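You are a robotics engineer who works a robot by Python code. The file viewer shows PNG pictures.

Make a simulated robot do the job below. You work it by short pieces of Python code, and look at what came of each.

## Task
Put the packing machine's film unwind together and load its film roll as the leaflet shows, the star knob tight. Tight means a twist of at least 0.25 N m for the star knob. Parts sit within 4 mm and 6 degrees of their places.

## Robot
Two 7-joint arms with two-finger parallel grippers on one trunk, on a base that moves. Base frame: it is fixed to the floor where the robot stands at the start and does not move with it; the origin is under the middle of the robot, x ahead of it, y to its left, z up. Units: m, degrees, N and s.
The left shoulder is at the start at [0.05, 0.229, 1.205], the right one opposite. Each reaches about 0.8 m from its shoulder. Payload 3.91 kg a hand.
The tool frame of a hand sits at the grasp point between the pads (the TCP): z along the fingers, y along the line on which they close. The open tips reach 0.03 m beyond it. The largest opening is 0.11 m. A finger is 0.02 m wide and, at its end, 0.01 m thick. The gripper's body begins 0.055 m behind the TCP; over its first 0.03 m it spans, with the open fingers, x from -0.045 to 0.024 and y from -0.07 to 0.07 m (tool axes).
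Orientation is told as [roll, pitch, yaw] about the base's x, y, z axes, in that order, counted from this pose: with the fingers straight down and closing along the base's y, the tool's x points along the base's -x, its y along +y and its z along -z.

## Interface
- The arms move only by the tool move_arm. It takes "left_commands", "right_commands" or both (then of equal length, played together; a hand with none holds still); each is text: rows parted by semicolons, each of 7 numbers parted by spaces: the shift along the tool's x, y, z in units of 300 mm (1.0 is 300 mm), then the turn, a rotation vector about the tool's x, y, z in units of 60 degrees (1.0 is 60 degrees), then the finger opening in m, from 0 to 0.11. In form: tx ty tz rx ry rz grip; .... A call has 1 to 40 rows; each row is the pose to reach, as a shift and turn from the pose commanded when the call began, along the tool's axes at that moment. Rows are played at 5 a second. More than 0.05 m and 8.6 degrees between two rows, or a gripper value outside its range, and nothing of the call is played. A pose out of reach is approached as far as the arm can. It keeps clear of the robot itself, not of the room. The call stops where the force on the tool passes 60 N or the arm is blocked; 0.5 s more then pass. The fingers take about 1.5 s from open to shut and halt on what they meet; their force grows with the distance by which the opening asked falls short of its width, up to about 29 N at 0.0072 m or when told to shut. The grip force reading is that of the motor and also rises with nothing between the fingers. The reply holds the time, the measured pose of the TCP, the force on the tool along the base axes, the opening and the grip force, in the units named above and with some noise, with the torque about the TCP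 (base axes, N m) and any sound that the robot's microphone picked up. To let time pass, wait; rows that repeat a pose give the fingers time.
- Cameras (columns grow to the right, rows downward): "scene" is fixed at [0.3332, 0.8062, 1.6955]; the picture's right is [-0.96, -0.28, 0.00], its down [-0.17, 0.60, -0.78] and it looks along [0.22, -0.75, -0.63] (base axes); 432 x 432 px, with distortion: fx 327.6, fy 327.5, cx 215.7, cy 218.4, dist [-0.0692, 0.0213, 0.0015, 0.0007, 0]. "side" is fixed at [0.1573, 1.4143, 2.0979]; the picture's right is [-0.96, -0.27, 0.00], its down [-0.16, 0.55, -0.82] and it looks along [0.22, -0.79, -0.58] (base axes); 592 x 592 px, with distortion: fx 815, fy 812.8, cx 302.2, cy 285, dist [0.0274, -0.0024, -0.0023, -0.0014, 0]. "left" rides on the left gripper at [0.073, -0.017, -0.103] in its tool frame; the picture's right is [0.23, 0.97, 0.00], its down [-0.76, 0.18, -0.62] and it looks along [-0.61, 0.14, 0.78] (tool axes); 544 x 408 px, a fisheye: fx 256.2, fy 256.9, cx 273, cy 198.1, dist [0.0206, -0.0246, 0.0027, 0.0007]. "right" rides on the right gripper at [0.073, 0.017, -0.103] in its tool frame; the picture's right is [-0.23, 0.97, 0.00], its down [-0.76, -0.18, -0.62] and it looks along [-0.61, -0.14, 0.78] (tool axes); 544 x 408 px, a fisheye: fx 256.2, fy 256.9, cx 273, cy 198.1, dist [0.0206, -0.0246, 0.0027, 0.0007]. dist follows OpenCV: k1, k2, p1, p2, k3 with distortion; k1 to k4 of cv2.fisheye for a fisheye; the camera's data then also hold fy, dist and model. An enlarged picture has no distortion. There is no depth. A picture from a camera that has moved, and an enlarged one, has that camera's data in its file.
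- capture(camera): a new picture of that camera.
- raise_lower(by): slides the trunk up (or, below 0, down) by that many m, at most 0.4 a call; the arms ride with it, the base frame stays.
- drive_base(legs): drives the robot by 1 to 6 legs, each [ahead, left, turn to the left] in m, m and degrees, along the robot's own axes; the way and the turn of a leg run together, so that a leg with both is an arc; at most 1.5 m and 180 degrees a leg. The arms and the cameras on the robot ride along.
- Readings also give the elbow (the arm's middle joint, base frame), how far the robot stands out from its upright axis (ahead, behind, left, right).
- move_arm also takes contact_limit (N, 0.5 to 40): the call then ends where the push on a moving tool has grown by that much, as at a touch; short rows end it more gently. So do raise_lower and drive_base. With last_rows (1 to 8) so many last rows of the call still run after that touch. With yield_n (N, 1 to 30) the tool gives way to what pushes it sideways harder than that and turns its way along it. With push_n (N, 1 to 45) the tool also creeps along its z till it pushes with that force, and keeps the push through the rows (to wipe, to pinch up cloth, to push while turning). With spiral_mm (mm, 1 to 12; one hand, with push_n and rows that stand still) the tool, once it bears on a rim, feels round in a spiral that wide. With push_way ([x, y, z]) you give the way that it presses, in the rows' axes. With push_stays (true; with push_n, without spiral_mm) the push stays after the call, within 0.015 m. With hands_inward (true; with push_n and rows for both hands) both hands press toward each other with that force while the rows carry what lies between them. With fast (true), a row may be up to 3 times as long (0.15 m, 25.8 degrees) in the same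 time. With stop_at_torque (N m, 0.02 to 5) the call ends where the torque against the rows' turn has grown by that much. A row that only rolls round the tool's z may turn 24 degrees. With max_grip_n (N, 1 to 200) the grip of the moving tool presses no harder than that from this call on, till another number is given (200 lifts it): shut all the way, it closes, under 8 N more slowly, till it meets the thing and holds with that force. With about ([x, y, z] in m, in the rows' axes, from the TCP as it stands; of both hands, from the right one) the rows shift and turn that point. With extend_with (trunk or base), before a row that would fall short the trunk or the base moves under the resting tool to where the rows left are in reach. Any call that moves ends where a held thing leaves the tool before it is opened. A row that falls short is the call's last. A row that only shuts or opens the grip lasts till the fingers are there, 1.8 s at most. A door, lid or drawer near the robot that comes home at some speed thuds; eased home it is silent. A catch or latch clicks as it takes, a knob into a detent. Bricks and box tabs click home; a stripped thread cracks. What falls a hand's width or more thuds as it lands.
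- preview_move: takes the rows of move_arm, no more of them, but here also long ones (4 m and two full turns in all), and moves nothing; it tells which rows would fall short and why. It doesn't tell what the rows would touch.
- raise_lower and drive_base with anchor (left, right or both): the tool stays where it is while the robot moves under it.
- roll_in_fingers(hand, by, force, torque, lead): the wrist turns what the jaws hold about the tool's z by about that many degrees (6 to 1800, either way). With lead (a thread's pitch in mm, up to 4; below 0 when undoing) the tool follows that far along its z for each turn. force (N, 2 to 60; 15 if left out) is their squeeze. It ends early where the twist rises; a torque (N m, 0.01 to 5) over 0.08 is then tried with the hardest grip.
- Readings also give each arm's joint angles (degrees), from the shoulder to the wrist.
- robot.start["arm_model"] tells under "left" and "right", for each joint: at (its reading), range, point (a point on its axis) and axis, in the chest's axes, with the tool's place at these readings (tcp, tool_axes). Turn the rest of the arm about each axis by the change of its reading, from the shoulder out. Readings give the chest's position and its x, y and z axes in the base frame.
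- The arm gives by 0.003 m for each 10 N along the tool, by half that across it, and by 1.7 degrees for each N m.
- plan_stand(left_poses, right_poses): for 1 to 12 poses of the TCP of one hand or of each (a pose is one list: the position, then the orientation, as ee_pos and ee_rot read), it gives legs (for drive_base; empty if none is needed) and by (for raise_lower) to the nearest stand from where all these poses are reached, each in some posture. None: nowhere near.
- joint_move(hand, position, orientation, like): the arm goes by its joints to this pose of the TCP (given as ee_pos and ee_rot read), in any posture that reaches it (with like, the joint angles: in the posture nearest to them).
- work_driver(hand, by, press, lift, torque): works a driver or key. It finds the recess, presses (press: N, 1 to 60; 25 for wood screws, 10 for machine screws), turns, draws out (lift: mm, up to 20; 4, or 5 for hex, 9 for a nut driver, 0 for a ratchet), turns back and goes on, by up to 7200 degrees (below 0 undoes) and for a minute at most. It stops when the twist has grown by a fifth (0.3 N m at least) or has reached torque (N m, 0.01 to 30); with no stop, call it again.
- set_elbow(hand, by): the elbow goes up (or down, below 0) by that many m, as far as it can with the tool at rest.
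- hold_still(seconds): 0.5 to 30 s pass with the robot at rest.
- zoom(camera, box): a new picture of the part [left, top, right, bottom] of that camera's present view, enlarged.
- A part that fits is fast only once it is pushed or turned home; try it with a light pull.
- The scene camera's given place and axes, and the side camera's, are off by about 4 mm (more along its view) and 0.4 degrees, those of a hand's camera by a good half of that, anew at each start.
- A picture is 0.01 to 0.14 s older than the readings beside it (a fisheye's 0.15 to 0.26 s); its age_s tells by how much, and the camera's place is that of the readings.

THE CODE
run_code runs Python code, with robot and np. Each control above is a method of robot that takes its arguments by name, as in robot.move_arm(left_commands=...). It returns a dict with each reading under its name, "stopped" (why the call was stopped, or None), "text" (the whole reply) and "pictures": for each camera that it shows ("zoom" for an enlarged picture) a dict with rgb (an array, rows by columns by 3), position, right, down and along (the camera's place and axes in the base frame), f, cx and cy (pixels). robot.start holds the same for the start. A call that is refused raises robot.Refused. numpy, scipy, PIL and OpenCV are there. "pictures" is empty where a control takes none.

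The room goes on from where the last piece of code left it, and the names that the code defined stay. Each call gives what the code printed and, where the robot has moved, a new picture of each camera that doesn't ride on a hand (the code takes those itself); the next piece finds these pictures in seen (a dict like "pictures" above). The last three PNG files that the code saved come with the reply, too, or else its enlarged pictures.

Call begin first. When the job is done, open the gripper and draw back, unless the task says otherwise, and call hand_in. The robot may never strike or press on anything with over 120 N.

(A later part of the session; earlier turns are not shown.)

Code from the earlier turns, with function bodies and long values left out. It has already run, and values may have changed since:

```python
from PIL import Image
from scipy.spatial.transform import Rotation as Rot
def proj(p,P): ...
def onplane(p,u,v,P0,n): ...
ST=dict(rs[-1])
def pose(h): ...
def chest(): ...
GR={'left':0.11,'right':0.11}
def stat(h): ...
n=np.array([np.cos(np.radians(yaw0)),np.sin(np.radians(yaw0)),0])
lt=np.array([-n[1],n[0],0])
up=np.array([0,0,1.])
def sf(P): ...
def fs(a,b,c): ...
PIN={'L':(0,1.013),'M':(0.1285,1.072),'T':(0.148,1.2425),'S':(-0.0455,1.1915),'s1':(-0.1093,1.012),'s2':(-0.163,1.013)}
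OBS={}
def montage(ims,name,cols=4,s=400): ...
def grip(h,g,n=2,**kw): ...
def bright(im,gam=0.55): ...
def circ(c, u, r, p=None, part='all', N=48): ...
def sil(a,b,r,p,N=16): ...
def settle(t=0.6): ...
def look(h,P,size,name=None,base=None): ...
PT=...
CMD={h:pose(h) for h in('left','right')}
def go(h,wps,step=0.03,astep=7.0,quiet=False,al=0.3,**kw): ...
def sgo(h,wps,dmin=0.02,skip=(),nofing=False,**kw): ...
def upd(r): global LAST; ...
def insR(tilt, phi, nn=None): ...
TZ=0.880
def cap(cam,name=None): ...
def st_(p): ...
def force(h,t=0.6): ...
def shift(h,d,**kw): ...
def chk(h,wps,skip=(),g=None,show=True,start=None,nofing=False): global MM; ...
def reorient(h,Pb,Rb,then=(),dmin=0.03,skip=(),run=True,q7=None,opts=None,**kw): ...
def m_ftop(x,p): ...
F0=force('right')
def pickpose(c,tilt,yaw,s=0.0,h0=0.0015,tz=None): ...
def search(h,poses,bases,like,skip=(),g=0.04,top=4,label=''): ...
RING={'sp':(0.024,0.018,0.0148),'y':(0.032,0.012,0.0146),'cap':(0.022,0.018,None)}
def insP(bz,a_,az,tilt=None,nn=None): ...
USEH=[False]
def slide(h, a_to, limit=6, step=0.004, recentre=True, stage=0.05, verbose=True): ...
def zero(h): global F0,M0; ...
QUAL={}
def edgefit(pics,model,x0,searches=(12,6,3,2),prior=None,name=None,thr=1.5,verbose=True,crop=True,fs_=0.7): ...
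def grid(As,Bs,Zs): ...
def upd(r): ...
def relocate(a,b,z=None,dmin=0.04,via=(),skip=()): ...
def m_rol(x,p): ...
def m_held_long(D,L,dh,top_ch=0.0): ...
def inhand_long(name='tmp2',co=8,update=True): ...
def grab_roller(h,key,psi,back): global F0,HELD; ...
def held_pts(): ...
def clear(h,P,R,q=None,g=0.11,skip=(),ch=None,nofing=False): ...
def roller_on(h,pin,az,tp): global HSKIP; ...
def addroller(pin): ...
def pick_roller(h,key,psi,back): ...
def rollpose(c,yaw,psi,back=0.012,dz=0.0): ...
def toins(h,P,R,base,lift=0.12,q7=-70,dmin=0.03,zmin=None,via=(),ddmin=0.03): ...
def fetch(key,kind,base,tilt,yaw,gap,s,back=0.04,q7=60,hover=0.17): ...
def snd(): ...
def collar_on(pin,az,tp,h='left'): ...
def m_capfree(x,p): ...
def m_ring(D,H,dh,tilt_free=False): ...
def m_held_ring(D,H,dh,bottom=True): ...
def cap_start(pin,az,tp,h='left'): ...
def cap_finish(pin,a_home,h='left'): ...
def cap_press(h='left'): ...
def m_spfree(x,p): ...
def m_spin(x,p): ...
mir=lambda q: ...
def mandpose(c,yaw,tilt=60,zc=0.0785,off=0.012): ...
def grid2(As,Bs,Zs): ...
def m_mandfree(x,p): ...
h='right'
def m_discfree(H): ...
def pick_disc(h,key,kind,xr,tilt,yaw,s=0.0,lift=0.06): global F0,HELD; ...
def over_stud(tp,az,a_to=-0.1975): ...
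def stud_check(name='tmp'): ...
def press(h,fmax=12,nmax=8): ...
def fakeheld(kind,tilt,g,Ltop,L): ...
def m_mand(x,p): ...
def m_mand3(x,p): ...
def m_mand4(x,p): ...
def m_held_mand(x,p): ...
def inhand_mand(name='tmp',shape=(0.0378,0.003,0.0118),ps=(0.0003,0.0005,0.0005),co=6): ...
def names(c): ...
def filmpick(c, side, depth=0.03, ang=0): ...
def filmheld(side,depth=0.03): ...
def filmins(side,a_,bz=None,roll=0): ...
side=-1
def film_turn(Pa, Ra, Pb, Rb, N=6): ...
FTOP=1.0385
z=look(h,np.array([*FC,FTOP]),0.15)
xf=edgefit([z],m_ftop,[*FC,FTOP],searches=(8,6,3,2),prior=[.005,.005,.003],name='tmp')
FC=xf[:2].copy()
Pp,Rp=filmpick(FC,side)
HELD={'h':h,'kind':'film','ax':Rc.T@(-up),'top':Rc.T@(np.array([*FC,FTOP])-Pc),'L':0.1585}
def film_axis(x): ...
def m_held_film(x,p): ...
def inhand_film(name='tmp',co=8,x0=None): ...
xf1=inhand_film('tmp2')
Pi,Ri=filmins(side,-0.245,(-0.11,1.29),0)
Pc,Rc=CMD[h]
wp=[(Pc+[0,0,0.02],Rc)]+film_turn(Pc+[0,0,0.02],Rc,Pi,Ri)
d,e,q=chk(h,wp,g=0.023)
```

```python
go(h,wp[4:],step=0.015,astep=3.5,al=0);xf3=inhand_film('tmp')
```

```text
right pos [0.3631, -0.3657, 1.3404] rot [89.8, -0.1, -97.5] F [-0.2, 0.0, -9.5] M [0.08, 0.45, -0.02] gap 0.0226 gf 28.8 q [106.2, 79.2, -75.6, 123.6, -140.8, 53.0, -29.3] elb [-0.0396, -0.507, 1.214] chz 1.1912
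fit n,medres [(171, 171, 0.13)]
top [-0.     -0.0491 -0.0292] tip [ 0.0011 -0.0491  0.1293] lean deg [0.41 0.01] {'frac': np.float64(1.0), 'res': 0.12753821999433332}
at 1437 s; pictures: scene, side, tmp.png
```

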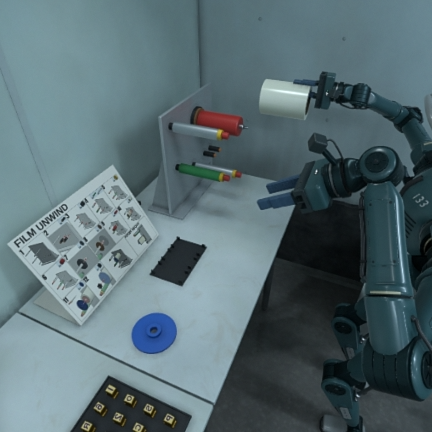

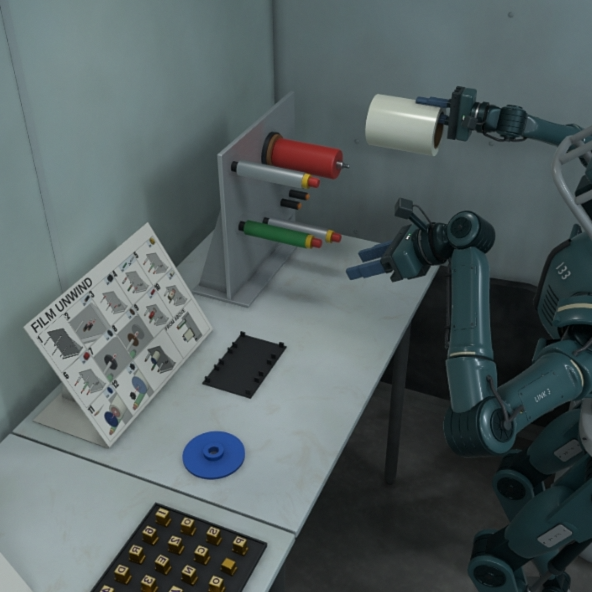

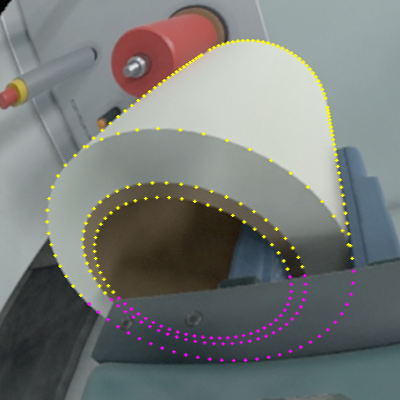

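```python
u_=np.array([0.004,0,1.]);u_/=np.linalg.norm(u_);HELD['ax']=u_;HELD['top']=np.array([0,-0.0491,-0.0293]);HELD['tip']=HELD['top']+0.1585*u_
cc=sf(chest()[0]);relocate(cc[0],cc[1],1.07,dmin=0.02)
def m_mandend(x,p):
    c=np.array(x[:3]);a=c+0.0315*n
    return [circ(c,n,0.0039,N=24),circ(a,n,0.0348,N=64),circ(a+0.003*n,n,0.0378,p,'near',N=64),circ(c+0.0182*n,n,0.01,p,'near',N=24)]
PV=[]
for db,dz,a_ in [(-0.085,0.0,-0.225),(-0.075,-0.04,-0.225),(-0.06,0.05,-0.225)]:
    sgo(h,filmins(side,a_,(PIN['S'][0]+db,PIN['S'][1]+dz)),dmin=0.008,step=0.015,al=0,quiet=True);settle();bb=cap(h);PV.append(look(h,fs(-0.185,*PIN['S']),0.1,base=bb))
USEH[0]=True;outs=[];est=[]
for z in PV:
    xs=edgefit([z],m_mandend,fs(-0.2088,*PIN['S']),searches=(10,3,2),prior=[.003]*3,name='tmp',thr=1.0);outs.append(np.array(Image.open('tmp.png')))
    est.append(sf(onplane(z,*proj(z,xs+0.0315*n)[0],fs(-0.1773,0,0),n)));print(sf(xs),est[-1],QUAL)
USEH[0]=False;montage(outs,'tmp',3,400)
```

```text
drive check (0.035, 'pinS', 'held', 'right')
base [-0.8786  0.2247  1.0688] -7.48
chk [(0.023, 'pinS', 'held', 1), (0.048, 'mandS', 'held', 1), (0.141, 'capL', 'held', 0)] ikerr 0.0000 margin 24 j4 q [ 111.   77.  -79.  117. -137.   50.  -34.] n 2
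chk [(0.021, 'pinS', 'held', 1), (0.048, 'mandS', 'held', 0), (0.116, 'capL', 'held', 2)] ikerr 0.0000 margin 19 j5 q [ 106.   79.  -80.  121. -145.   48.  -27.] n 3
chk [(0.016, 'pinS', 'held', 1), (0.048, 'mandS', 'held', 0), (0.128, 'capL', 'held', 0)] ikerr 0.0000 margin 22 j5 q [ 115.   70.  -75.  112. -132.   57.  -38.] n 5
fit n,medres [(102, 122, 0.66)]
[-0.2103 -0.0457  1.1899] [-0.1773 -0.0456  1.1895] {'frac': np.float64(0.8360655737704918), 'res': 0.6560657089327849}
fit n,medres [(109, 124, 0.59)]
[-0.2081 -0.0463  1.1893] [-0.1773 -0.0462  1.1894] {'frac': np.float64(0.8790322580645161), 'res': 0.5917744397042192}
fit n,medres [(71, 89, 0.51)]
[-0.209  -0.0465  1.1901] [-0.1773 -0.0466  1.19  ] {'frac': np.float64(0.797752808988764), 'res': 0.5055660397399255}
at 1445 s; pictures: scene, side, tmp.png
```

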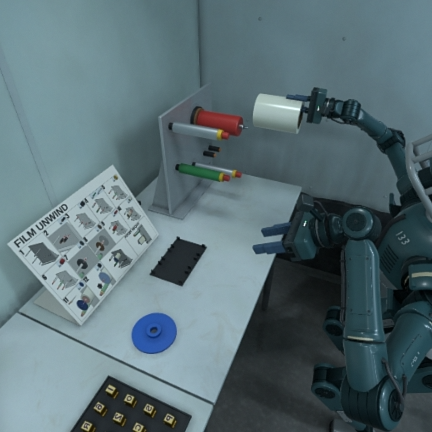

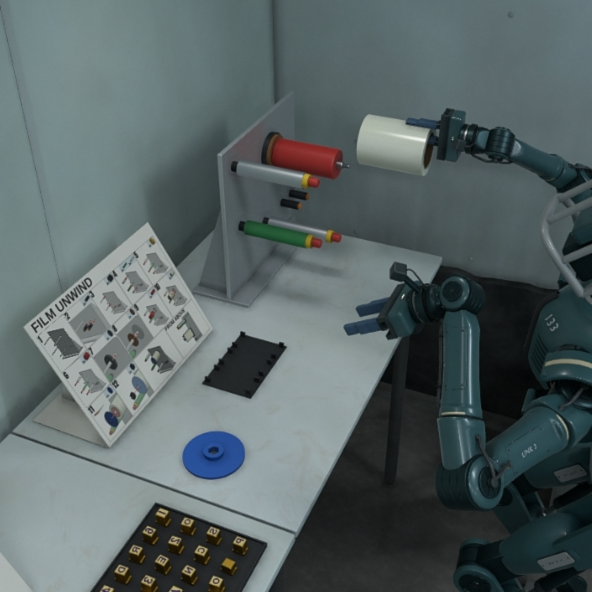

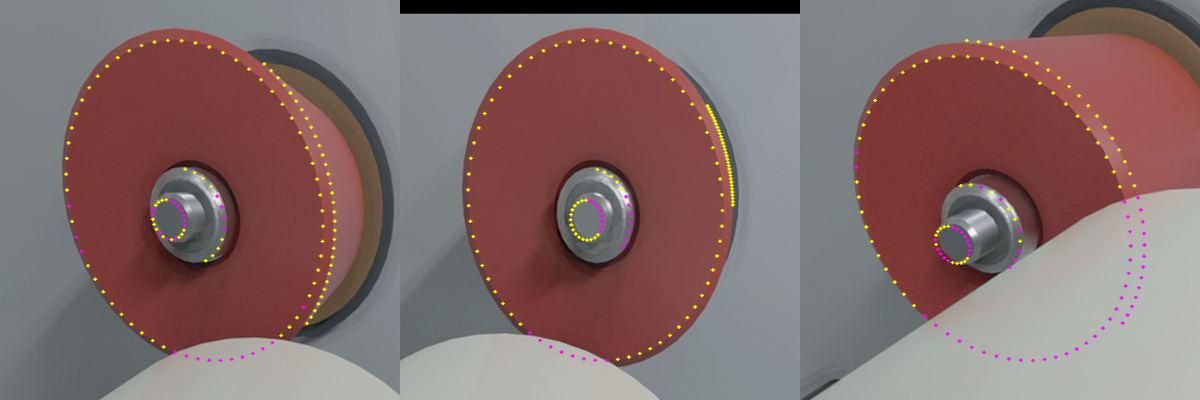

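```python
bz=(-0.046,1.1895)
sgo(h,[filmins(side,-0.225,bz)],dmin=0.006,step=0.015,al=0,quiet=True)
zero(h);st=slide(h,-0.183,step=0.004,limit=3)
zz=robot.zoom(camera='side',box=[300,110,400,210])['pictures']['zoom'];Image.fromarray(bright(zz['rgb'],0.8)).save('a.png')
if not st: st=slide(h,-0.16,step=0.0012,stage=0.0046,limit=6)
```

```text
chk [(0.016, 'pinS', 'held', 0), (0.048, 'mandS', 'held', 0), (0.116, 'capL', 'held', 3)] ikerr 0.0000 margin 20 j5 q [ 112.   66.  -79.  121. -144.   63.  -23.] n 4
a -0.1830 (meas -0.1838) b,z -0.0460 1.1895 F [ 0.5 -0.1 -0. ] M [-0.   -0.03  0.01]
a -0.1784 (meas -0.1791) b,z -0.0460 1.1895 F [ 0.4 -0.2 -0.2] M [-0.01 -0.   -0.01]
a -0.1738 (meas -0.1738) b,z -0.0460 1.1895 F [ 0.6 -0.5 -0.1] M [0.01 0.01 0.03]
a -0.1692 (meas -0.1686) b,z -0.0460 1.1895 F [ 0.4 -0.4  0.2] M [ 0.03 -0.03 -0.02]
a -0.1646 (meas -0.1652) b,z -0.0460 1.1895 F [ 0.2  0.1 -0.1] M [ 0.01 -0.02  0.02]
a -0.1600 (meas -0.1601) b,z -0.0460 1.1895 F [ 0.4 -0.1 -0.3] M [ 0.01 -0.04  0.  ]
at 1461 s; pictures: scene, side, a.png
```

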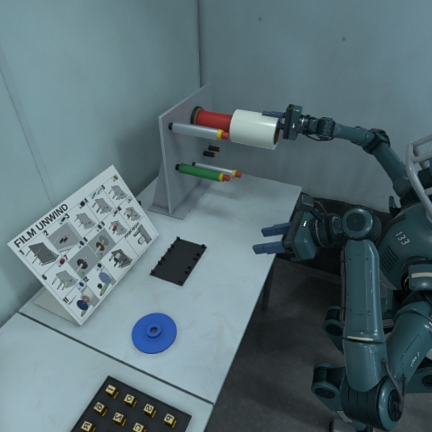

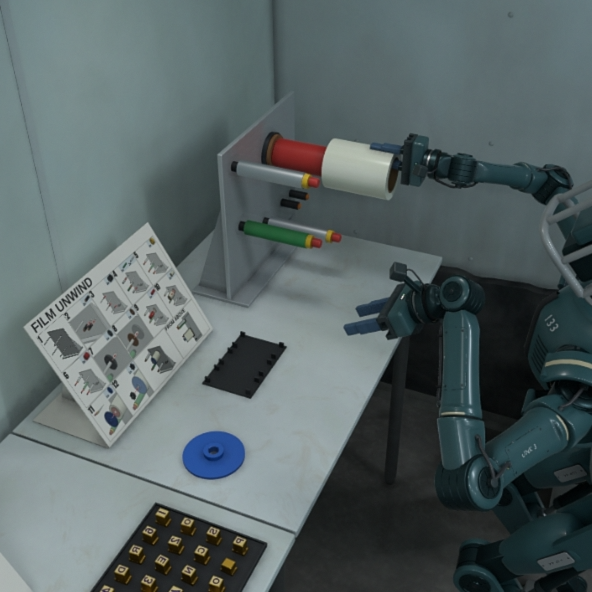

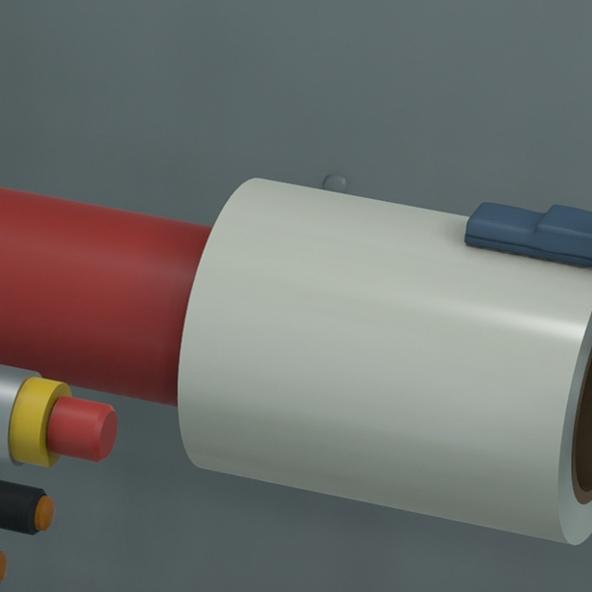

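```python
st=slide(h,-0.0845,step=0.003,stage=0.015,limit=7);stat(h)
Pc,Rc=CMD[h];print('fingertip a',sf(Pc+Rc@[0,0,0.03]))
```

```text
a -0.1450 (meas -0.1455) b,z -0.0460 1.1895 F [ 0.5 -0.2 -0.1] M [ 0.   -0.01 -0.01]
a -0.1300 (meas -0.1296) b,z -0.0460 1.1895 F [ 0.4 -0.3 -0. ] M [-0.02 -0.02  0.  ]
a -0.1150 (meas -0.1159) b,z -0.0460 1.1895 F [ 0.1 -0.2  0.2] M [-0.01 -0.03 -0.07]
a -0.1000 (meas -0.0997) b,z -0.0460 1.1895 F [0.3 0.2 0.1] M [ 0.02 -0.01  0.01]
a -0.0850 (meas -0.0864) b,z -0.0460 1.1895 F [-0.  -0.4 -0. ] M [-0.01 -0.02  0.01]
a -0.0845 (meas -0.0863) b,z -0.0460 1.1895 F [ 0.4 -0.8 -0.2] M [-0.04 -0.    0.01]
right pos [0.5278, -0.3204, 1.2384] rot [90.2, -0.1, -97.6] F [0.4, 0.0, -9.0] M [0.03, 0.48, 0.01] gap 0.0226 gf 29.0 q [106.3, 49.0, -81.9, 90.3, -149.4, 47.5, -27.6] elb [0.1018, -0.4477, 1.1344] chz 1.0679
fingertip a [-0.1837 -0.0462  1.2386]
at 1473 s; pictures: scene, side
```

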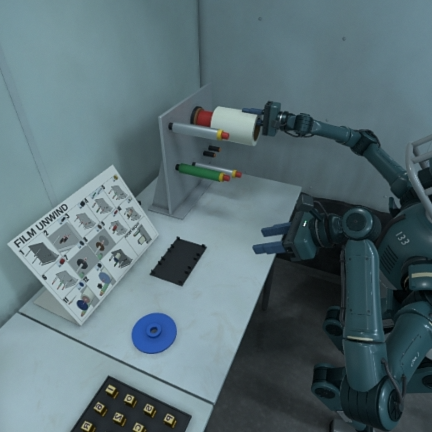

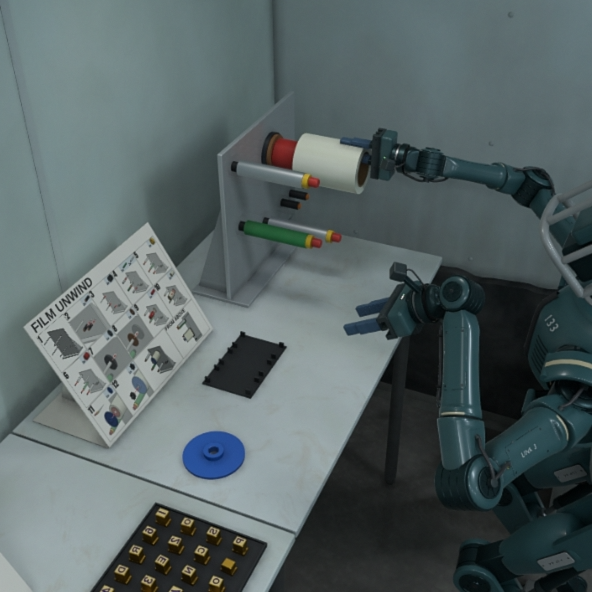

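```python
for i in range(4):
    shift(h,[0,0,-0.0006]);settle();f=force(h)-F0;print(f.round(1),(np.array(ST[h+'_moment'])-M0).round(2))
    if f[2]>3: break
grip(h,0.028,2);grip(h,0.034,2);settle();print(force(h).round(1));zero(h)
HELD={};OBS['filmS']=('cyl',fs(-0.243,*PIN['S']),fs(-0.084,*PIN['S']),0.0605)
shift(h,-0.08*n,step=0.005,contact_limit=3);stat(h)
bb=cap(h,'r')
```

```text
[ 0.1 -0.  -0.2] [ 0.01 -0.04  0.  ]
[-0.3 -0.1  0. ] [-0.02  0.01  0.04]
[ 0.3 -0.1  0. ] [ 0.02  0.   -0.02]
[ 0.2 -0.4  0.9] [ 0.04 -0.01 -0.01]
[-0.2 -0.2  0.3]
right pos [0.4487, -0.3113, 1.2345] rot [90.3, -0.1, -97.6] F [0.5, 0.3, -0.5] M [-0.02, -0.03, -0.03] gap 0.0344 gf 0.1 q [108.3, 59.4, -81.0, 109.5, -148.6, 56.3, -23.9] elb [0.0555, -0.4754, 1.125] chz 1.0685
at 1489 s; pictures: scene, side, r.png
```

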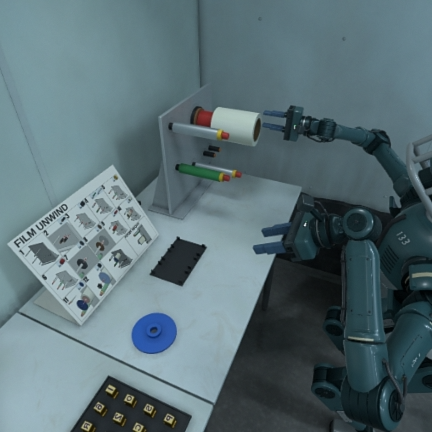

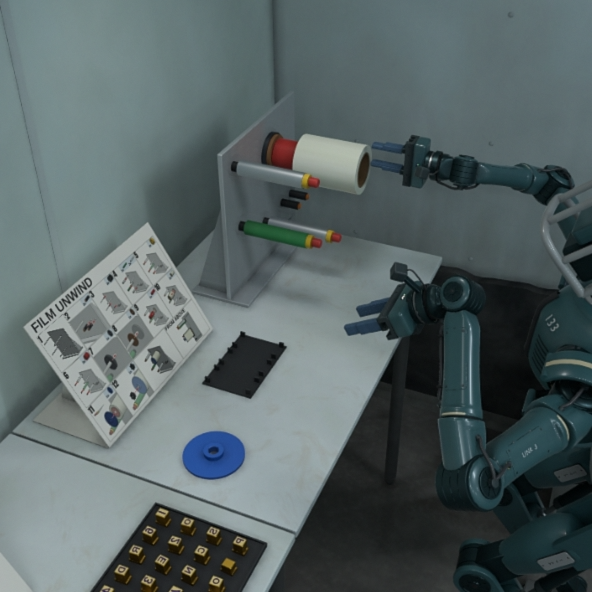

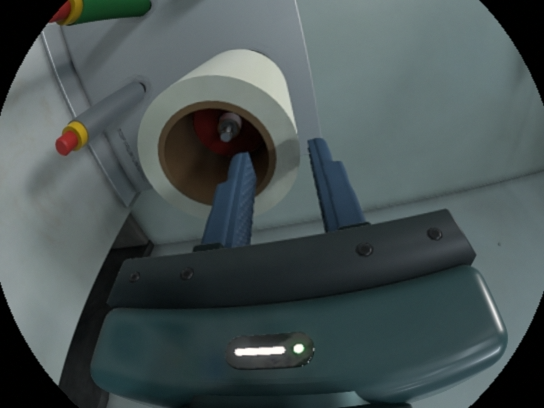

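```python
cc=sf(chest()[0]);relocate(cc[0],cc[1],cc[2]-0.05,dmin=0.01)
Rf=insR(0,0);Pf=fs(-0.29,-0.046,1.188)
sgo(h,(Pf,Rf,0.088),dmin=0.008,al=0);grip(h,0.088,2)
zero(h)
def tipa(): 
    P,R=pose(h);return sf(P+R@[0,0,0.03])
for i in range(6):
    shift(h,0.016*n,step=0.002,contact_limit=12);stp=bool(LAST['stopped']);print(tipa(),(force(h)-F0).round(1))
    if stp: break
zz=robot.zoom(camera='side',box=[250,100,370,220])['pictures']['zoom'];Image.fromarray(bright(zz['rgb'],0.8)).save('a.png')
```

```text
drive check (0.022, 'filmS', 'finger', 'right')
base [-0.8781  0.2254  1.0172] -7.48
chk [(0.017, 'filmS', 'finger', 0), (0.062, 'pinS', 'finger', 0), (0.083, 'mandS', 'finger', 0)] ikerr 0.0000 margin 17 j5 q [ 110.   59.  -82.  108. -147.   56.  -24.] n 1
right pos [0.4544, -0.3115, 1.1865] rot [90.3, -0.1, -97.5] F [0.6, 0.0, 0.0] M [0.01, 0.03, 0.01] gap 0.0877 gf 0.1 q [109.7, 58.6, -82.4, 108.0, -148.0, 55.6, -23.9] elb [0.0572, -0.4764, 1.078] chz 1.0173
[-0.2443 -0.0453  1.1862] [-1.  -0.5  0.1]
[-0.2294 -0.0454  1.1896] [-3.5  0.7 -0. ]
[-0.2135 -0.0454  1.1872] [-2.4  0.4  0.5]
[-0.1983 -0.0465  1.1874] [-1.9 -0.2  0.3]
[-0.1825 -0.0468  1.1861] [-2.5  0.3  0.9]
STOPPED: stopped in row 6 (right hand): the force on the tool changed by as much as was asked; the commanded pose now lies on the row's line, as far along as the tool go
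[-0.1759 -0.0451  1.187 ] [-3.5 -0.1 -0.2]
at 1510 s; pictures: scene, side, a.png
```

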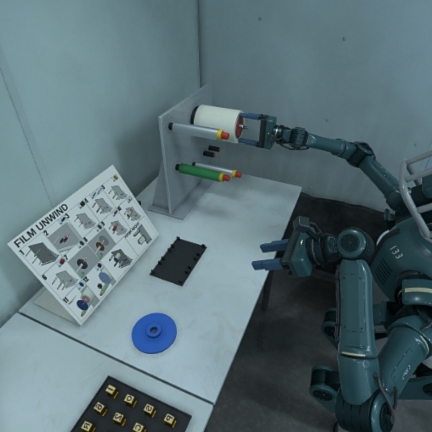

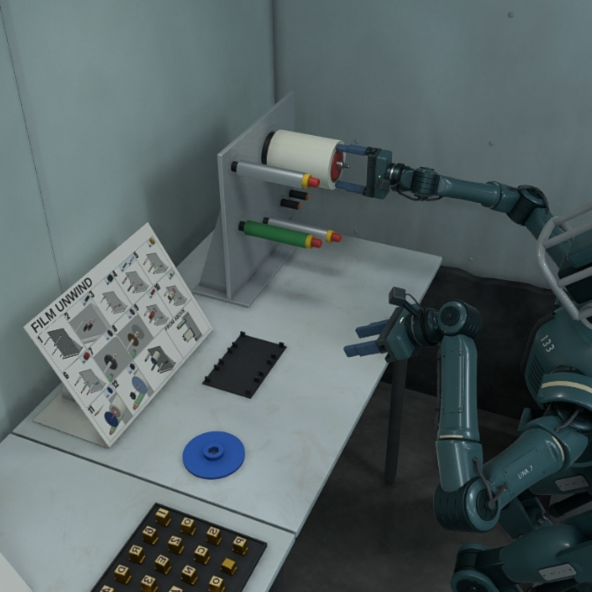

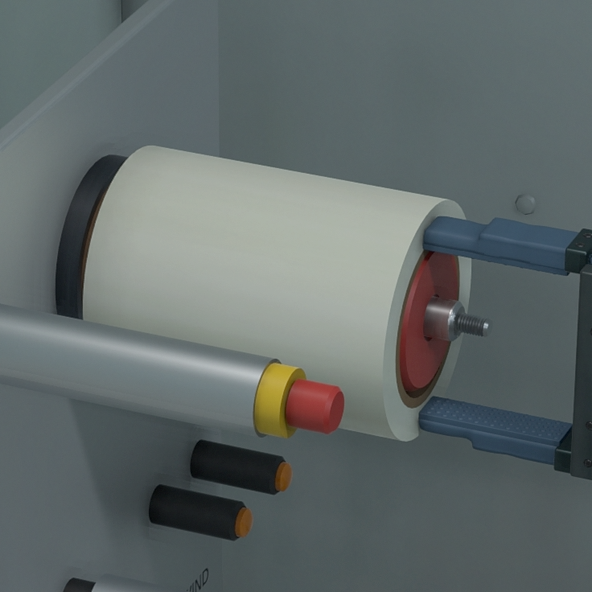

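```python
shift(h,-0.01*n,step=0.004);OBS['filmS']=('cyl',fs(-0.1755,*PIN['S']),fs(-0.015,*PIN['S']),0.0605)
sgo(h,(CMD[h][0]-0.09*n,CMD[h][1]),dmin=0.004)
for yaw in [-7,15,35]:
    P,R=pickpose(PT['blue'],35,yaw,0.002,tz=TZ+0.006)
    search(h,[(P+[0,0,0.17],R),(P,R)],grid2([-0.88,-0.8],[0.6,0.72,0.84],[1.12,1.19]),[85,50,-80,100,-120,60,40],skip=('blue','table'),g=0.06,top=2,label='blue y%d'%yaw)
HELD=fakeheld('y',35,[-0.01,0,0.03],0.011,0.018)
for az_ in [100,120,140]:
    ps=[insP(PIN['S'],-0.24,az_),insP(PIN['S'],-0.177,az_)]
    search(h,ps,grid([-0.88,-0.84,-0.8],[0.2,0.24],[1.08,1.15]),[100,65,-70,110,-90,75,-110],skip=('pinS','filmS','mandS'),g=0.04,top=2,label='az %d'%az_)
HELD={}
```

```text
chk [(0.028, 'filmS', 'finger', 0), (0.028, 'mandS', 'finger', 0), (0.033, 'pinS', 'finger', 0)] ikerr 0.0000 margin 15 j5 q [ 109.   60.  -80.  112. -147.   58.  -25.] n 5
right pos [0.4392, -0.3079, 1.1866] rot [90.1, 0.0, -97.4] F [0.0, -0.4, -0.3] M [0.01, 0.02, 0.02] gap 0.0877 gf 0.1 q [107.5, 60.1, -78.6, 111.2, -147.4, 58.0, -25.1] elb [0.0533, -0.4786, 1.0725] chz 1.0173
blue y-7 (-0.88, 0.72, 1.12) ((0.134, 'rack', 'body'), 'm 33 j2 q6 67', array([  99.,   10.,  -80.,   58., -115.,   80.,   48.]), array([  83.,   13.,  -87.,   63., -125.,   67.,   57.]))
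blue y-7 (-0.88, 0.72, 1.19) ((0.134, 'rack', 'body'), 'm 33 j5 q6 61', array([  91.,   12.,  -80.,   63., -121.,   77.,   51.]), array([  76.,   11.,  -87.,   59., -131.,   61.,   58.]))
blue y15 (-0.88, 0.72, 1.12) ((0.109, 'rack', 'body'), 'm 39 j2 q6 57', array([  98.,   16.,  -80.,   60., -103.,   72.,   23.]), array([  83.,   18.,  -87.,   65., -113.,   57.,   29.]))
blue y15 (-0.88, 0.72, 1.19) ((0.109, 'rack', 'body'), 'm 39 j2 q6 51', array([  90.,   18.,  -80.,   65., -109.,   68.,   26.]), array([  75.,   16.,  -86.,   61., -118.,   51.,   29.]))
blue y35 (-0.88, 0.72, 1.12) ((0.098, 'rack', 'body'), 'm 40 j2 q6 53', array([ 98.,  17., -80.,  54., -88.,  70.,  -5.]), array([ 83.,  19., -85.,  59., -95.,  53.,  -4.]))
blue y35 (-0.88, 0.72, 1.19) ((0.098, 'rack', 'body'), 'm 40 j2 q6 48', array([ 91.,  19., -80.,  59., -93.,  64.,  -3.]), array([ 75.,  17., -84.,  54., -98.,  48.,  -7.]))
az 100 (-0.88, 0.24, 1.15) ((0.134, 'capT', 'body'), 'm 32 j7 q6 64', array([  97.,   56.,  -70.,   97., -114.,   68., -133.]), array([  97.,   47.,  -71.,   80., -114.,   64., -140.]))
az 100 (-0.84, 0.24, 1.08) ((0.134, 'capT', 'body'), 'm 32 j7 q6 72', array([ 107.,   57.,  -70.,   98., -107.,   77., -133.]), array([ 106.,   49.,  -72.,   83., -109.,   72., -140.]))
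az 120 (-0.88, 0.24, 1.08) ((0.149, 'colL', 'finger'), 'm 34 j7 q6 61', array([ 104.,   57.,  -70.,   89.,  -98.,   63., -129.]), array([ 103.,   47.,  -71.,   71.,  -97.,   61., -138.]))
az 120 (-0.88, 0.24, 1.15) ((0.149, 'colL', 'finger'), 'm 38 j7 q6 54', array([  95.,   61.,  -70.,   96., -103.,   56., -126.]), array([  95.,   51.,  -71.,   79., -101.,   54., -134.]))
az 140 (-0.88, 0.24, 1.08) ((0.141, 'rolL', 'finger'), 'm 40 j7 q6 50', array([ 101.,   61.,  -70.,   89.,  -87.,   51., -122.]), array([ 100.,   51.,  -70.,   72.,  -85.,   50., -132.]))
az 140 (-0.88, 0.24, 1.15) ((0.141, 'rolL', 'finger'), 'm 41 j7 q6 42', array([  91.,   65.,  -70.,   96.,  -91.,   42., -121.]), array([  91.,   55.,  -70.,   79.,  -87.,   43., -131.]))
at 1512 s; pictures: scene, side
```

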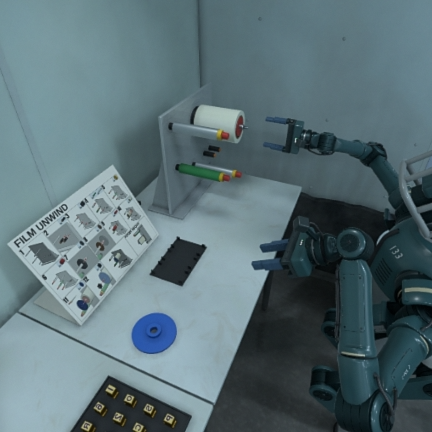

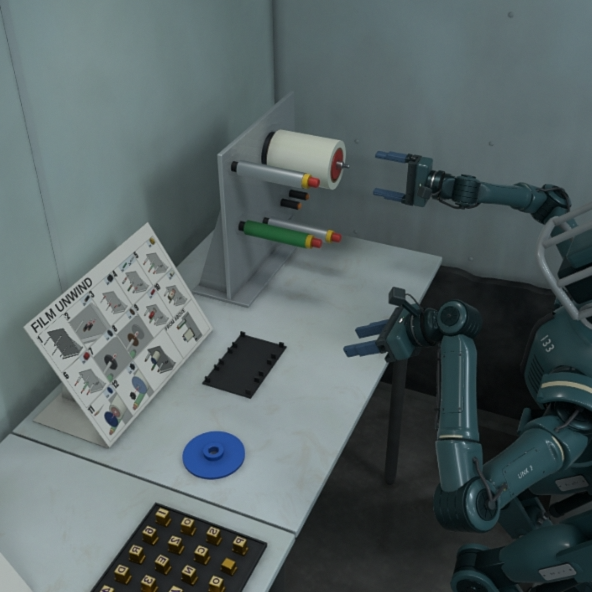

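```python
sgo(h,(CMD[h][0]-0.03*n,CMD[h][1]),quiet=True)
relocate(-0.88,0.72,1.14)
P,R=pickpose(PT['blue'],35,15,0.002,tz=TZ+0.006);GR[h]=0.06
reorient(h,P+[0,0,0.2],R,q7=25)
sgo(h,(P+[0,0,0.08],R),dmin=0.02,step=0.02,al=0)
settle();bb=cap(h,'r');z=look(h,np.array([*PT['blue'][:2],TZ+0.01]),0.15,'a',base=bb)
zz=robot.zoom(camera='side',box=[173,415,253,495])['pictures']['zoom'];Image.fromarray(bright(zz['rgb'],0.8)).save('b.png')
```

```text
chk [(0.089, 'pinS', 'finger', 0), (0.114, 'mandS', 'finger', 0), (0.115, 'filmS', 'finger', 0)] ikerr 0.0000 margin 18 j5 q [ 109.   64.  -78.  118. -145.   61.  -25.] n 2
drive check (0.095, 'pinS', 'finger', 'right')
base [-0.8806  0.7271  1.1396] -7.22
0 with ok 0.191 0.0 [ 60.  38.  49.  28.  20.  38. 151.] [  96.   15.  -72.   60. -108.   77.   21.]
right pos [0.6222, 0.3778, 1.1203] rot [-0.1, 34.7, -165.2] F [-0.5, -0.6, -0.2] M [0.03, -0.01, 0.0] gap 0.0598 gf 0.0 q [95.7, 15.4, -71.8, 59.6, -108.0, 77.4, 21.3] elb [0.2812, 0.1957, 1.1726] chz 1.1395
chk [(0.071, 'blue', 'finger', 6), (0.089, 'table', 'finger', 6), (0.155, 'rack', 'finger', 6)] ikerr 0.0000 margin 39 j2 q [  84.   19.  -76.   66. -115.   67.   26.] n 7
right pos [0.6227, 0.3744, 0.9969] rot [0.1, 34.8, -165.1] F [1.2, -0.3, 0.1] M [-0.02, 0.02, 0.0] gap 0.0598 gf 0.0 q [84.0, 19.0, -76.2, 66.5, -114.7, 66.8, 25.9] elb [0.2708, 0.1759, 1.1124] chz 1.1395
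at 1525 s; pictures: scene, side, r.png, a.png, b.png
```

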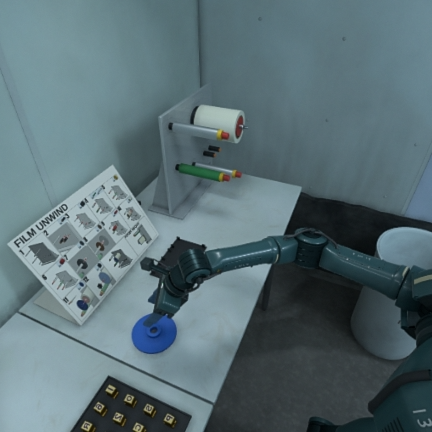

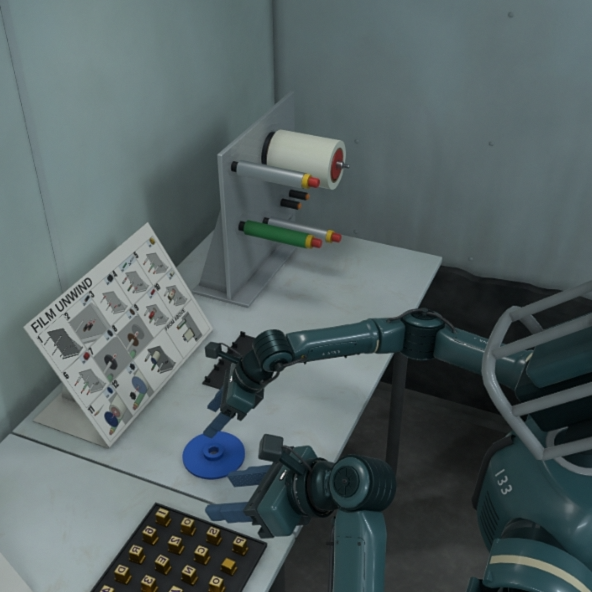

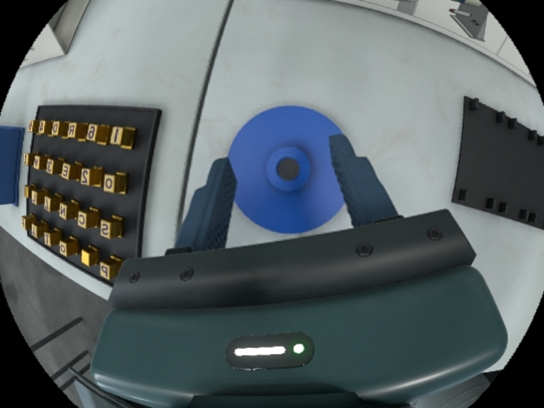

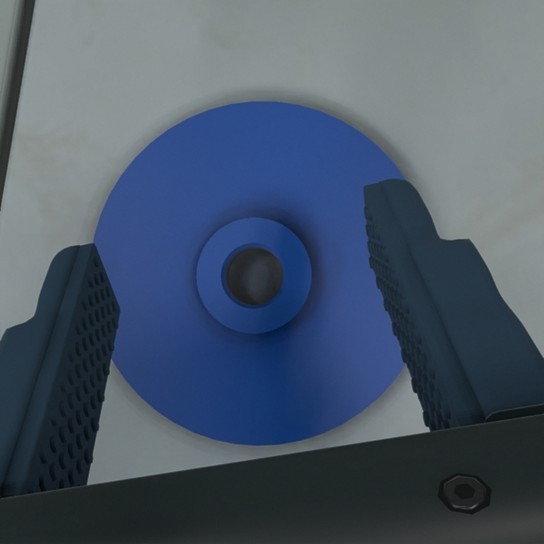

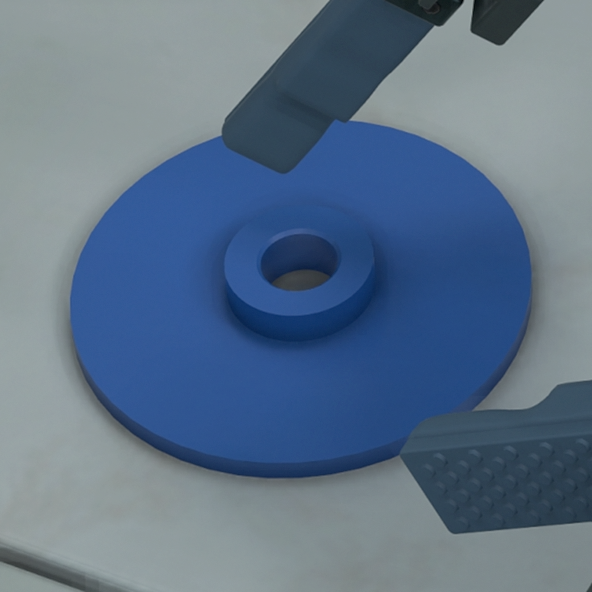

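```python
def m_blue(x,p):
    c=np.array(x[:3]);return [circ(c+0.006*up,up,0.062,N=64),circ(c+x[3]*up,up,0.02,N=40),circ(c+x[3]*up,up,x[4],N=32)]
xb=edgefit([st_(z)],m_blue,[*PT['blue'][:2],TZ,0.016,0.0115],searches=(12,6,3,2),prior=[.005,.005,.002,.002,.001],name='tmp',thr=1.0);print(xb,QUAL)
P,R=pickpose(xb,35,15,0.002,0.02,tz=TZ+0.006);sgo(h,(P,R),dmin=0.002,skip=('blue',),step=0.012,al=0,quiet=True)
settle();z=look(h,xb[:3]+[0,0,0.01],0.15)
xb=edgefit([st_(z)],m_blue,xb,searches=(8,4,3,2),prior=[.003,.003,.002,.002,.001],name='tmp2',thr=1.0);print(xb,QUAL)
```

```text
fit n,medres [(100, 111, 0.09)]
[0.6376 0.3832 0.8799 0.0159 0.0114] {'frac': np.float64(0.9009009009009009), 'res': 0.09093426851754384}
chk [(0.027, 'table', 'finger', 3), (0.12, 'rack', 'body', 3), (0.169, 'leaf', 'finger', 3)] ikerr 0.0000 margin 41 j2 q [  79.   18.  -78.   64. -118.   60.   26.] n 4
fit n,medres [(103, 103, 0.06)]
[0.6371 0.3827 0.8811 0.0159 0.0114] {'frac': np.float64(1.0), 'res': 0.06126543527045519}
at 1527 s; pictures: scene, side, tmp.png, tmp2.png
```

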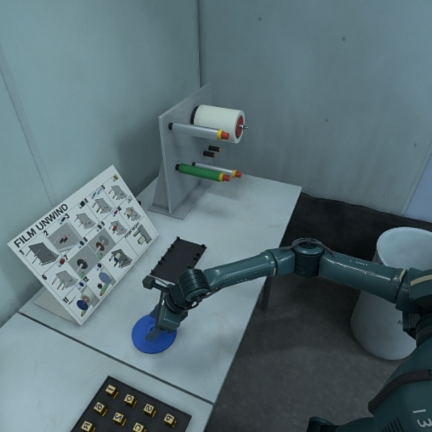

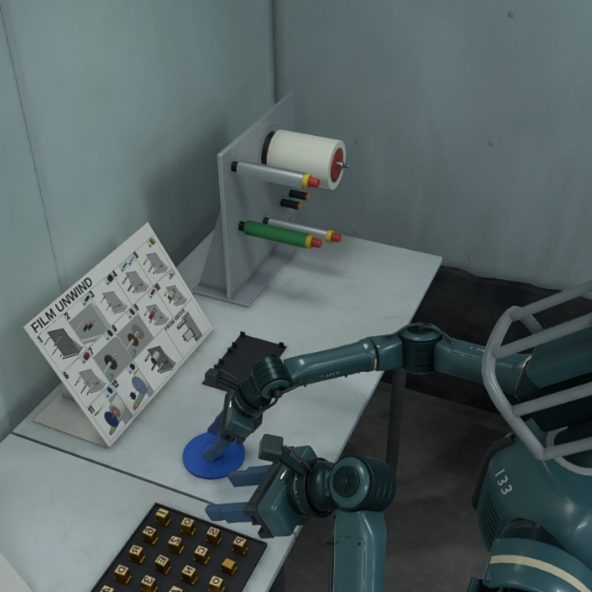

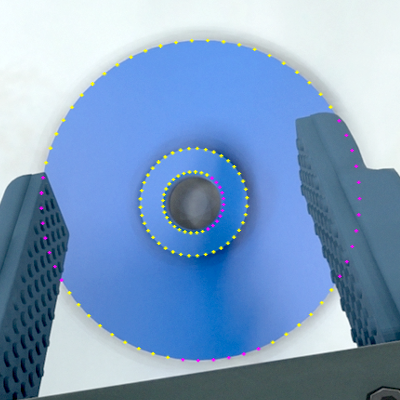

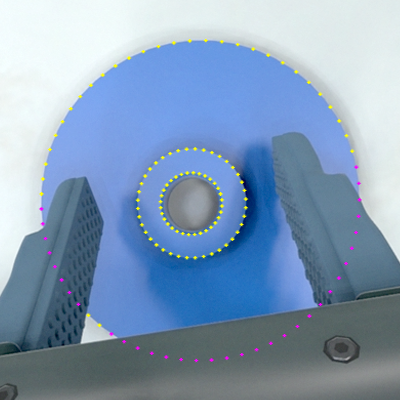

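```python
RING['blue']=(0.124,0.016,0.0228)
def m_held_blue(x,p):
    P,R=p['tcp'],p['R'];ax=R@(Rot.from_rotvec([0,x[3],0]).apply(HELD['ax']));c=P+R@x[:3]
    return [circ(c+0.01*ax,ax,0.062,N=64),circ(c,ax,0.02,N=40),circ(c,ax,0.0114,N=32)]
def inhand_blue(name='tmp'):
    settle();P,R=CMD[h];z=look(h,P+R@HELD['top'],0.15)
    x=edgefit([st_(z)],m_held_blue,[*HELD['top'],0],searches=(8,4,3,2),prior=[.002,.002,.002,.03],name=name,thr=1.0)
    print('top',x[:3],'moved mm',((x[:3]-HELD['top'])*1000).round(1),'tilt %.1f'%np.degrees(x[3]),QUAL)
    HELD['top']=x[:3].copy();HELD['tip']=x[:3]+HELD['L']*HELD['ax'];return x
xr=np.array([xb[0],xb[1],0.8805])
P,R=pickpose(xr,35,15,0.002,0.012,xr[2]+0.006);go(h,(P,R),step=0.004,al=0,quiet=True)
go(h,(P-[0,0,0.016],R),step=0.0015,contact_limit=2.5,al=0,quiet=True)
hh=CMD[h][0][2]-P[2]+0.012;print('corner height at touch %.4f'%hh);assert hh<0.004
shift(h,[0,0,0.001]);zero(h);grip(h,0.046,2);grip(h,0.0,4);print('F',(force(h)-F0).round(1));stat(h)
P,R=CMD[h];HELD={'h':h,'kind':'blue','ax':R.T@(-up),'top':R.T@(xr+[0,0,0.016]-P),'L':0.016};HELD['top'][1]=0
inhand_blue();OBS.pop('blue')
shift(h,[0,0,0.012],step=0.006);shift(h,[0,0,0.05],step=0.02);stat(h);print('F',(force(h)-F0).round(1));inhand_blue('tmp2')
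```

```text
STOPPED: stopped in row 10 (right hand): the force on the tool changed by as much as was asked; the commanded pose now lies on the row's line, as far along as the tool g
corner height at touch -0.0004
F [ 0.  -0.6 -0.1]
right pos [0.6251, 0.378, 0.9189] rot [0.1, 34.8, -165.1] F [0.2, 0.0, 0.4] M [0.01, 0.0, 0.01] gap 0.0391 gf 28.6 q [76.9, 17.9, -78.9, 63.7, -119.0, 58.8, 26.5] elb [0.2678, 0.1826, 1.0752] chz 1.1395
fit n,medres [(111, 111, 0.07)]
top [-0.0029 -0.0002  0.0245] moved mm [ 0.  -0.2  1.1] tilt 0.2 {'frac': np.float64(1.0), 'res': 0.06596891009155433}
right pos [0.6258, 0.3791, 0.979] rot [0.1, 34.7, -165.1] F [0.0, -0.5, -1.3] M [0.03, -0.04, -0.01] gap 0.0391 gf 28.9 q [82.4, 17.9, -76.6, 64.7, -115.7, 65.0, 25.5] elb [0.2738, 0.1845, 1.1041] chz 1.1395
F [ 0.2  0.  -0.9]
fit n,medres [(111, 111, 0.1)]
top [-0.003  -0.0001  0.0246] moved mm [-0.1  0.   0.1] tilt 0.3 {'frac': np.float64(1.0), 'res': 0.10295995793528177}
at 1540 s; pictures: scene, side, tmp.png, tmp2.png
```

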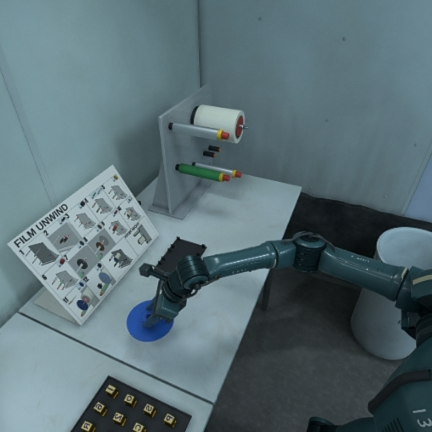

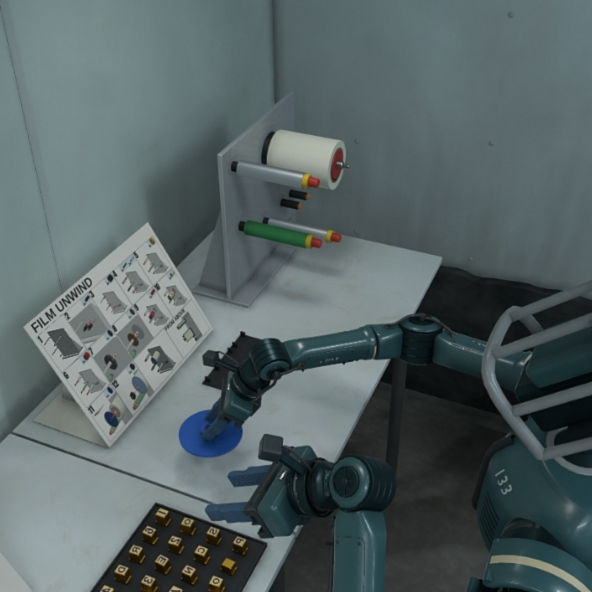

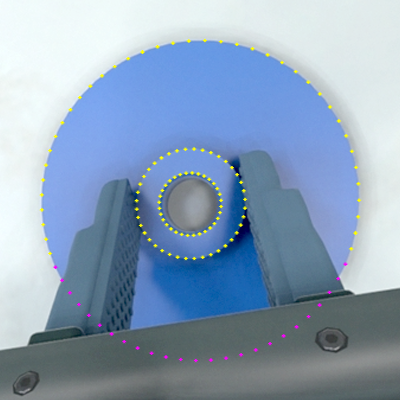

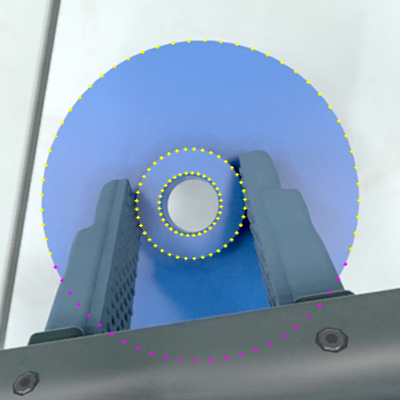

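```python
az=120
sgo(h,[(CMD[h][0]+[0,0,0.15]-0.05*n,CMD[h][1])],dmin=0.02,quiet=True)
P,R=insP(PIN['S'],-0.26,az)
cc=sf(chest()[0]);Pr=P+(fs(cc[0],cc[1],0)-fs(-0.87,0.23,0))
reorient(h,Pr,R,q7=-115)
relocate(-0.87,0.23,1.14,dmin=0.025)
inhand_blue('tmp2')
tp=np.array([-0.2088,-0.0462,1.1897])
sgo(h,[insP(tp[1:],-0.24,az),insP(tp[1:],-0.216,az)],dmin=0.003,step=0.012,al=0,quiet=True)
settle();z=look(h,fs(*tp),0.04,'a')
```

```text
chk [(0.08, 'table', 'held', 0), (0.132, 'rack', 'held', 0), (0.157, 'leaf', 'held', 0)] ikerr 0.0000 margin 34 j6 q [  96.   21.  -71.   75. -108.   81.   30.] n 8
0 with ok 0.208 0.0 [71. 47. 55. 41. 55. 34. 51.] [  99.   65.  -72.  103. -102.   58. -121.]
right pos [0.4999, 0.1764, 1.1997] rot [45.2, -45.2, -42.8] F [0.2, -0.6, -1.7] M [-0.02, 0.06, -0.03] gap 0.0391 gf 29.2 q [97.4, 64.4, -70.3, 102.5, -102.3, 58.4, -121.9] elb [0.1024, 0.0098, 1.1635] chz 1.1395
drive check (0.051, 'pinS', 'held', 'right')
base [-0.8679  0.2311  1.1385] -6.73
fit n,medres [(103, 111, 0.12)]
top [-0.0029 -0.0002  0.0246] moved mm [ 0.1 -0.1  0.1] tilt 0.1 {'frac': np.float64(0.9279279279279279), 'res': 0.12214271798795612}
chk [(0.016, 'pinS', 'finger', 2), (0.04, 'filmS', 'held', 2), (0.044, 'mandS', 'held', 2)] ikerr 0.0000 margin 45 j4 q [  97.   59.  -71.   93. -102.   57. -126.] n 3
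at 1553 s; pictures: scene, side, tmp2.png, a.png
```

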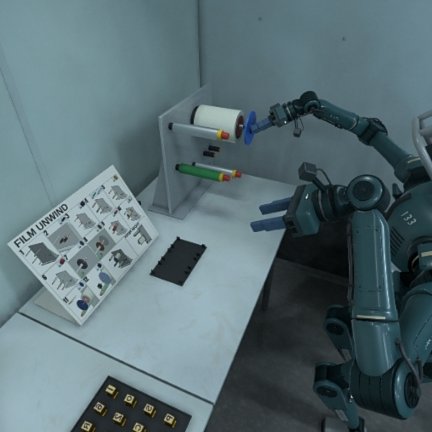

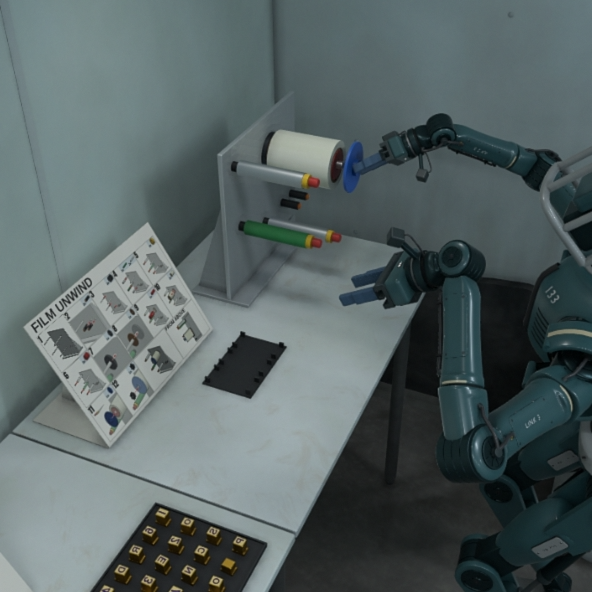

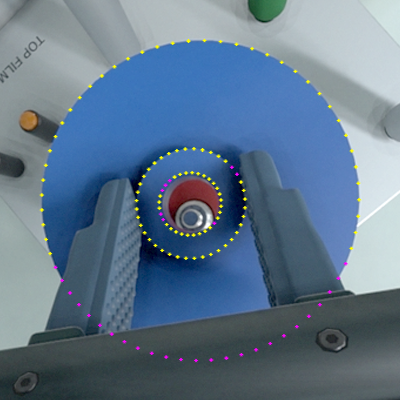

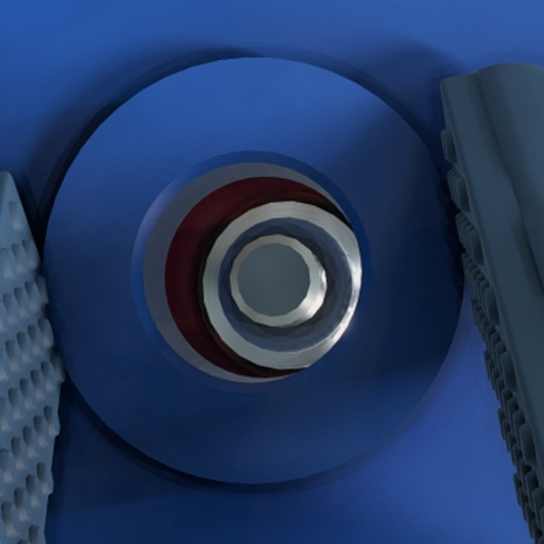

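```python
zero(h);st=slide(h,-0.197,step=0.002,limit=4);settle();d=stud_check()
assert np.abs(d).max()<0.003
shift(h,d[0]*lt+d[1]*up,step=0.002)
st=slide(h,-0.17,step=0.0012,stage=0.007,limit=7);stat(h)
```

```text
a -0.1970 (meas -0.1971) b,z -0.0462 1.1897 F [-0.   0.  -0.3] M [ 0.    0.   -0.04]
fit n,medres [(32, 32, 0.28)]
fit n,medres [(48, 48, 0.08)]
stud [-0.2088 -0.0467  1.1893] bore [-0.213  -0.0462  1.19  ] stud-bore mm [ 4.2 -0.5 -0.7] {'frac': np.float64(1.0), 'res': 0.2755097031534345} {'frac': np.float64(1.0), 'res': 0.08479078328949313}
a -0.1900 (meas -0.1897) b,z -0.0467 1.1890 F [-0.1 -0.5 -0.2] M [ 0.02  0.02 -0.04]
a -0.1830 (meas -0.1821) b,z -0.0467 1.1890 F [-0.1 -0.2 -1.2] M [-0.03  0.05 -0.03]
a -0.1760 (meas -0.1780) b,z -0.0468 1.1888 F [-6.2 -0.4 -0.8] M [-0.08  0.07 -0.1 ]
STOPPED: stopped in row 4 (right hand): the force on the tool changed by as much as was asked; the commanded pose now lies on the row's line, as far along as the tool go
a -0.1760 (meas -0.1780) b,z -0.0468 1.1888 F [-3.5  0.1 -1.1] M [ 0.03  0.16 -0.05]
right pos [0.527, -0.3268, 1.1997] rot [44.8, -44.7, -42.5] F [-3.5, 1.0, -2.0] M [0.05, 0.18, -0.03] gap 0.0391 gf 29.4 q [96.5, 52.9, -70.5, 82.4, -101.0, 56.2, -132.1] elb [0.1119, -0.4545, 1.1702] chz 1.1398
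at 1568 s; pictures: scene, side, tmp.png, tmp2.png
```

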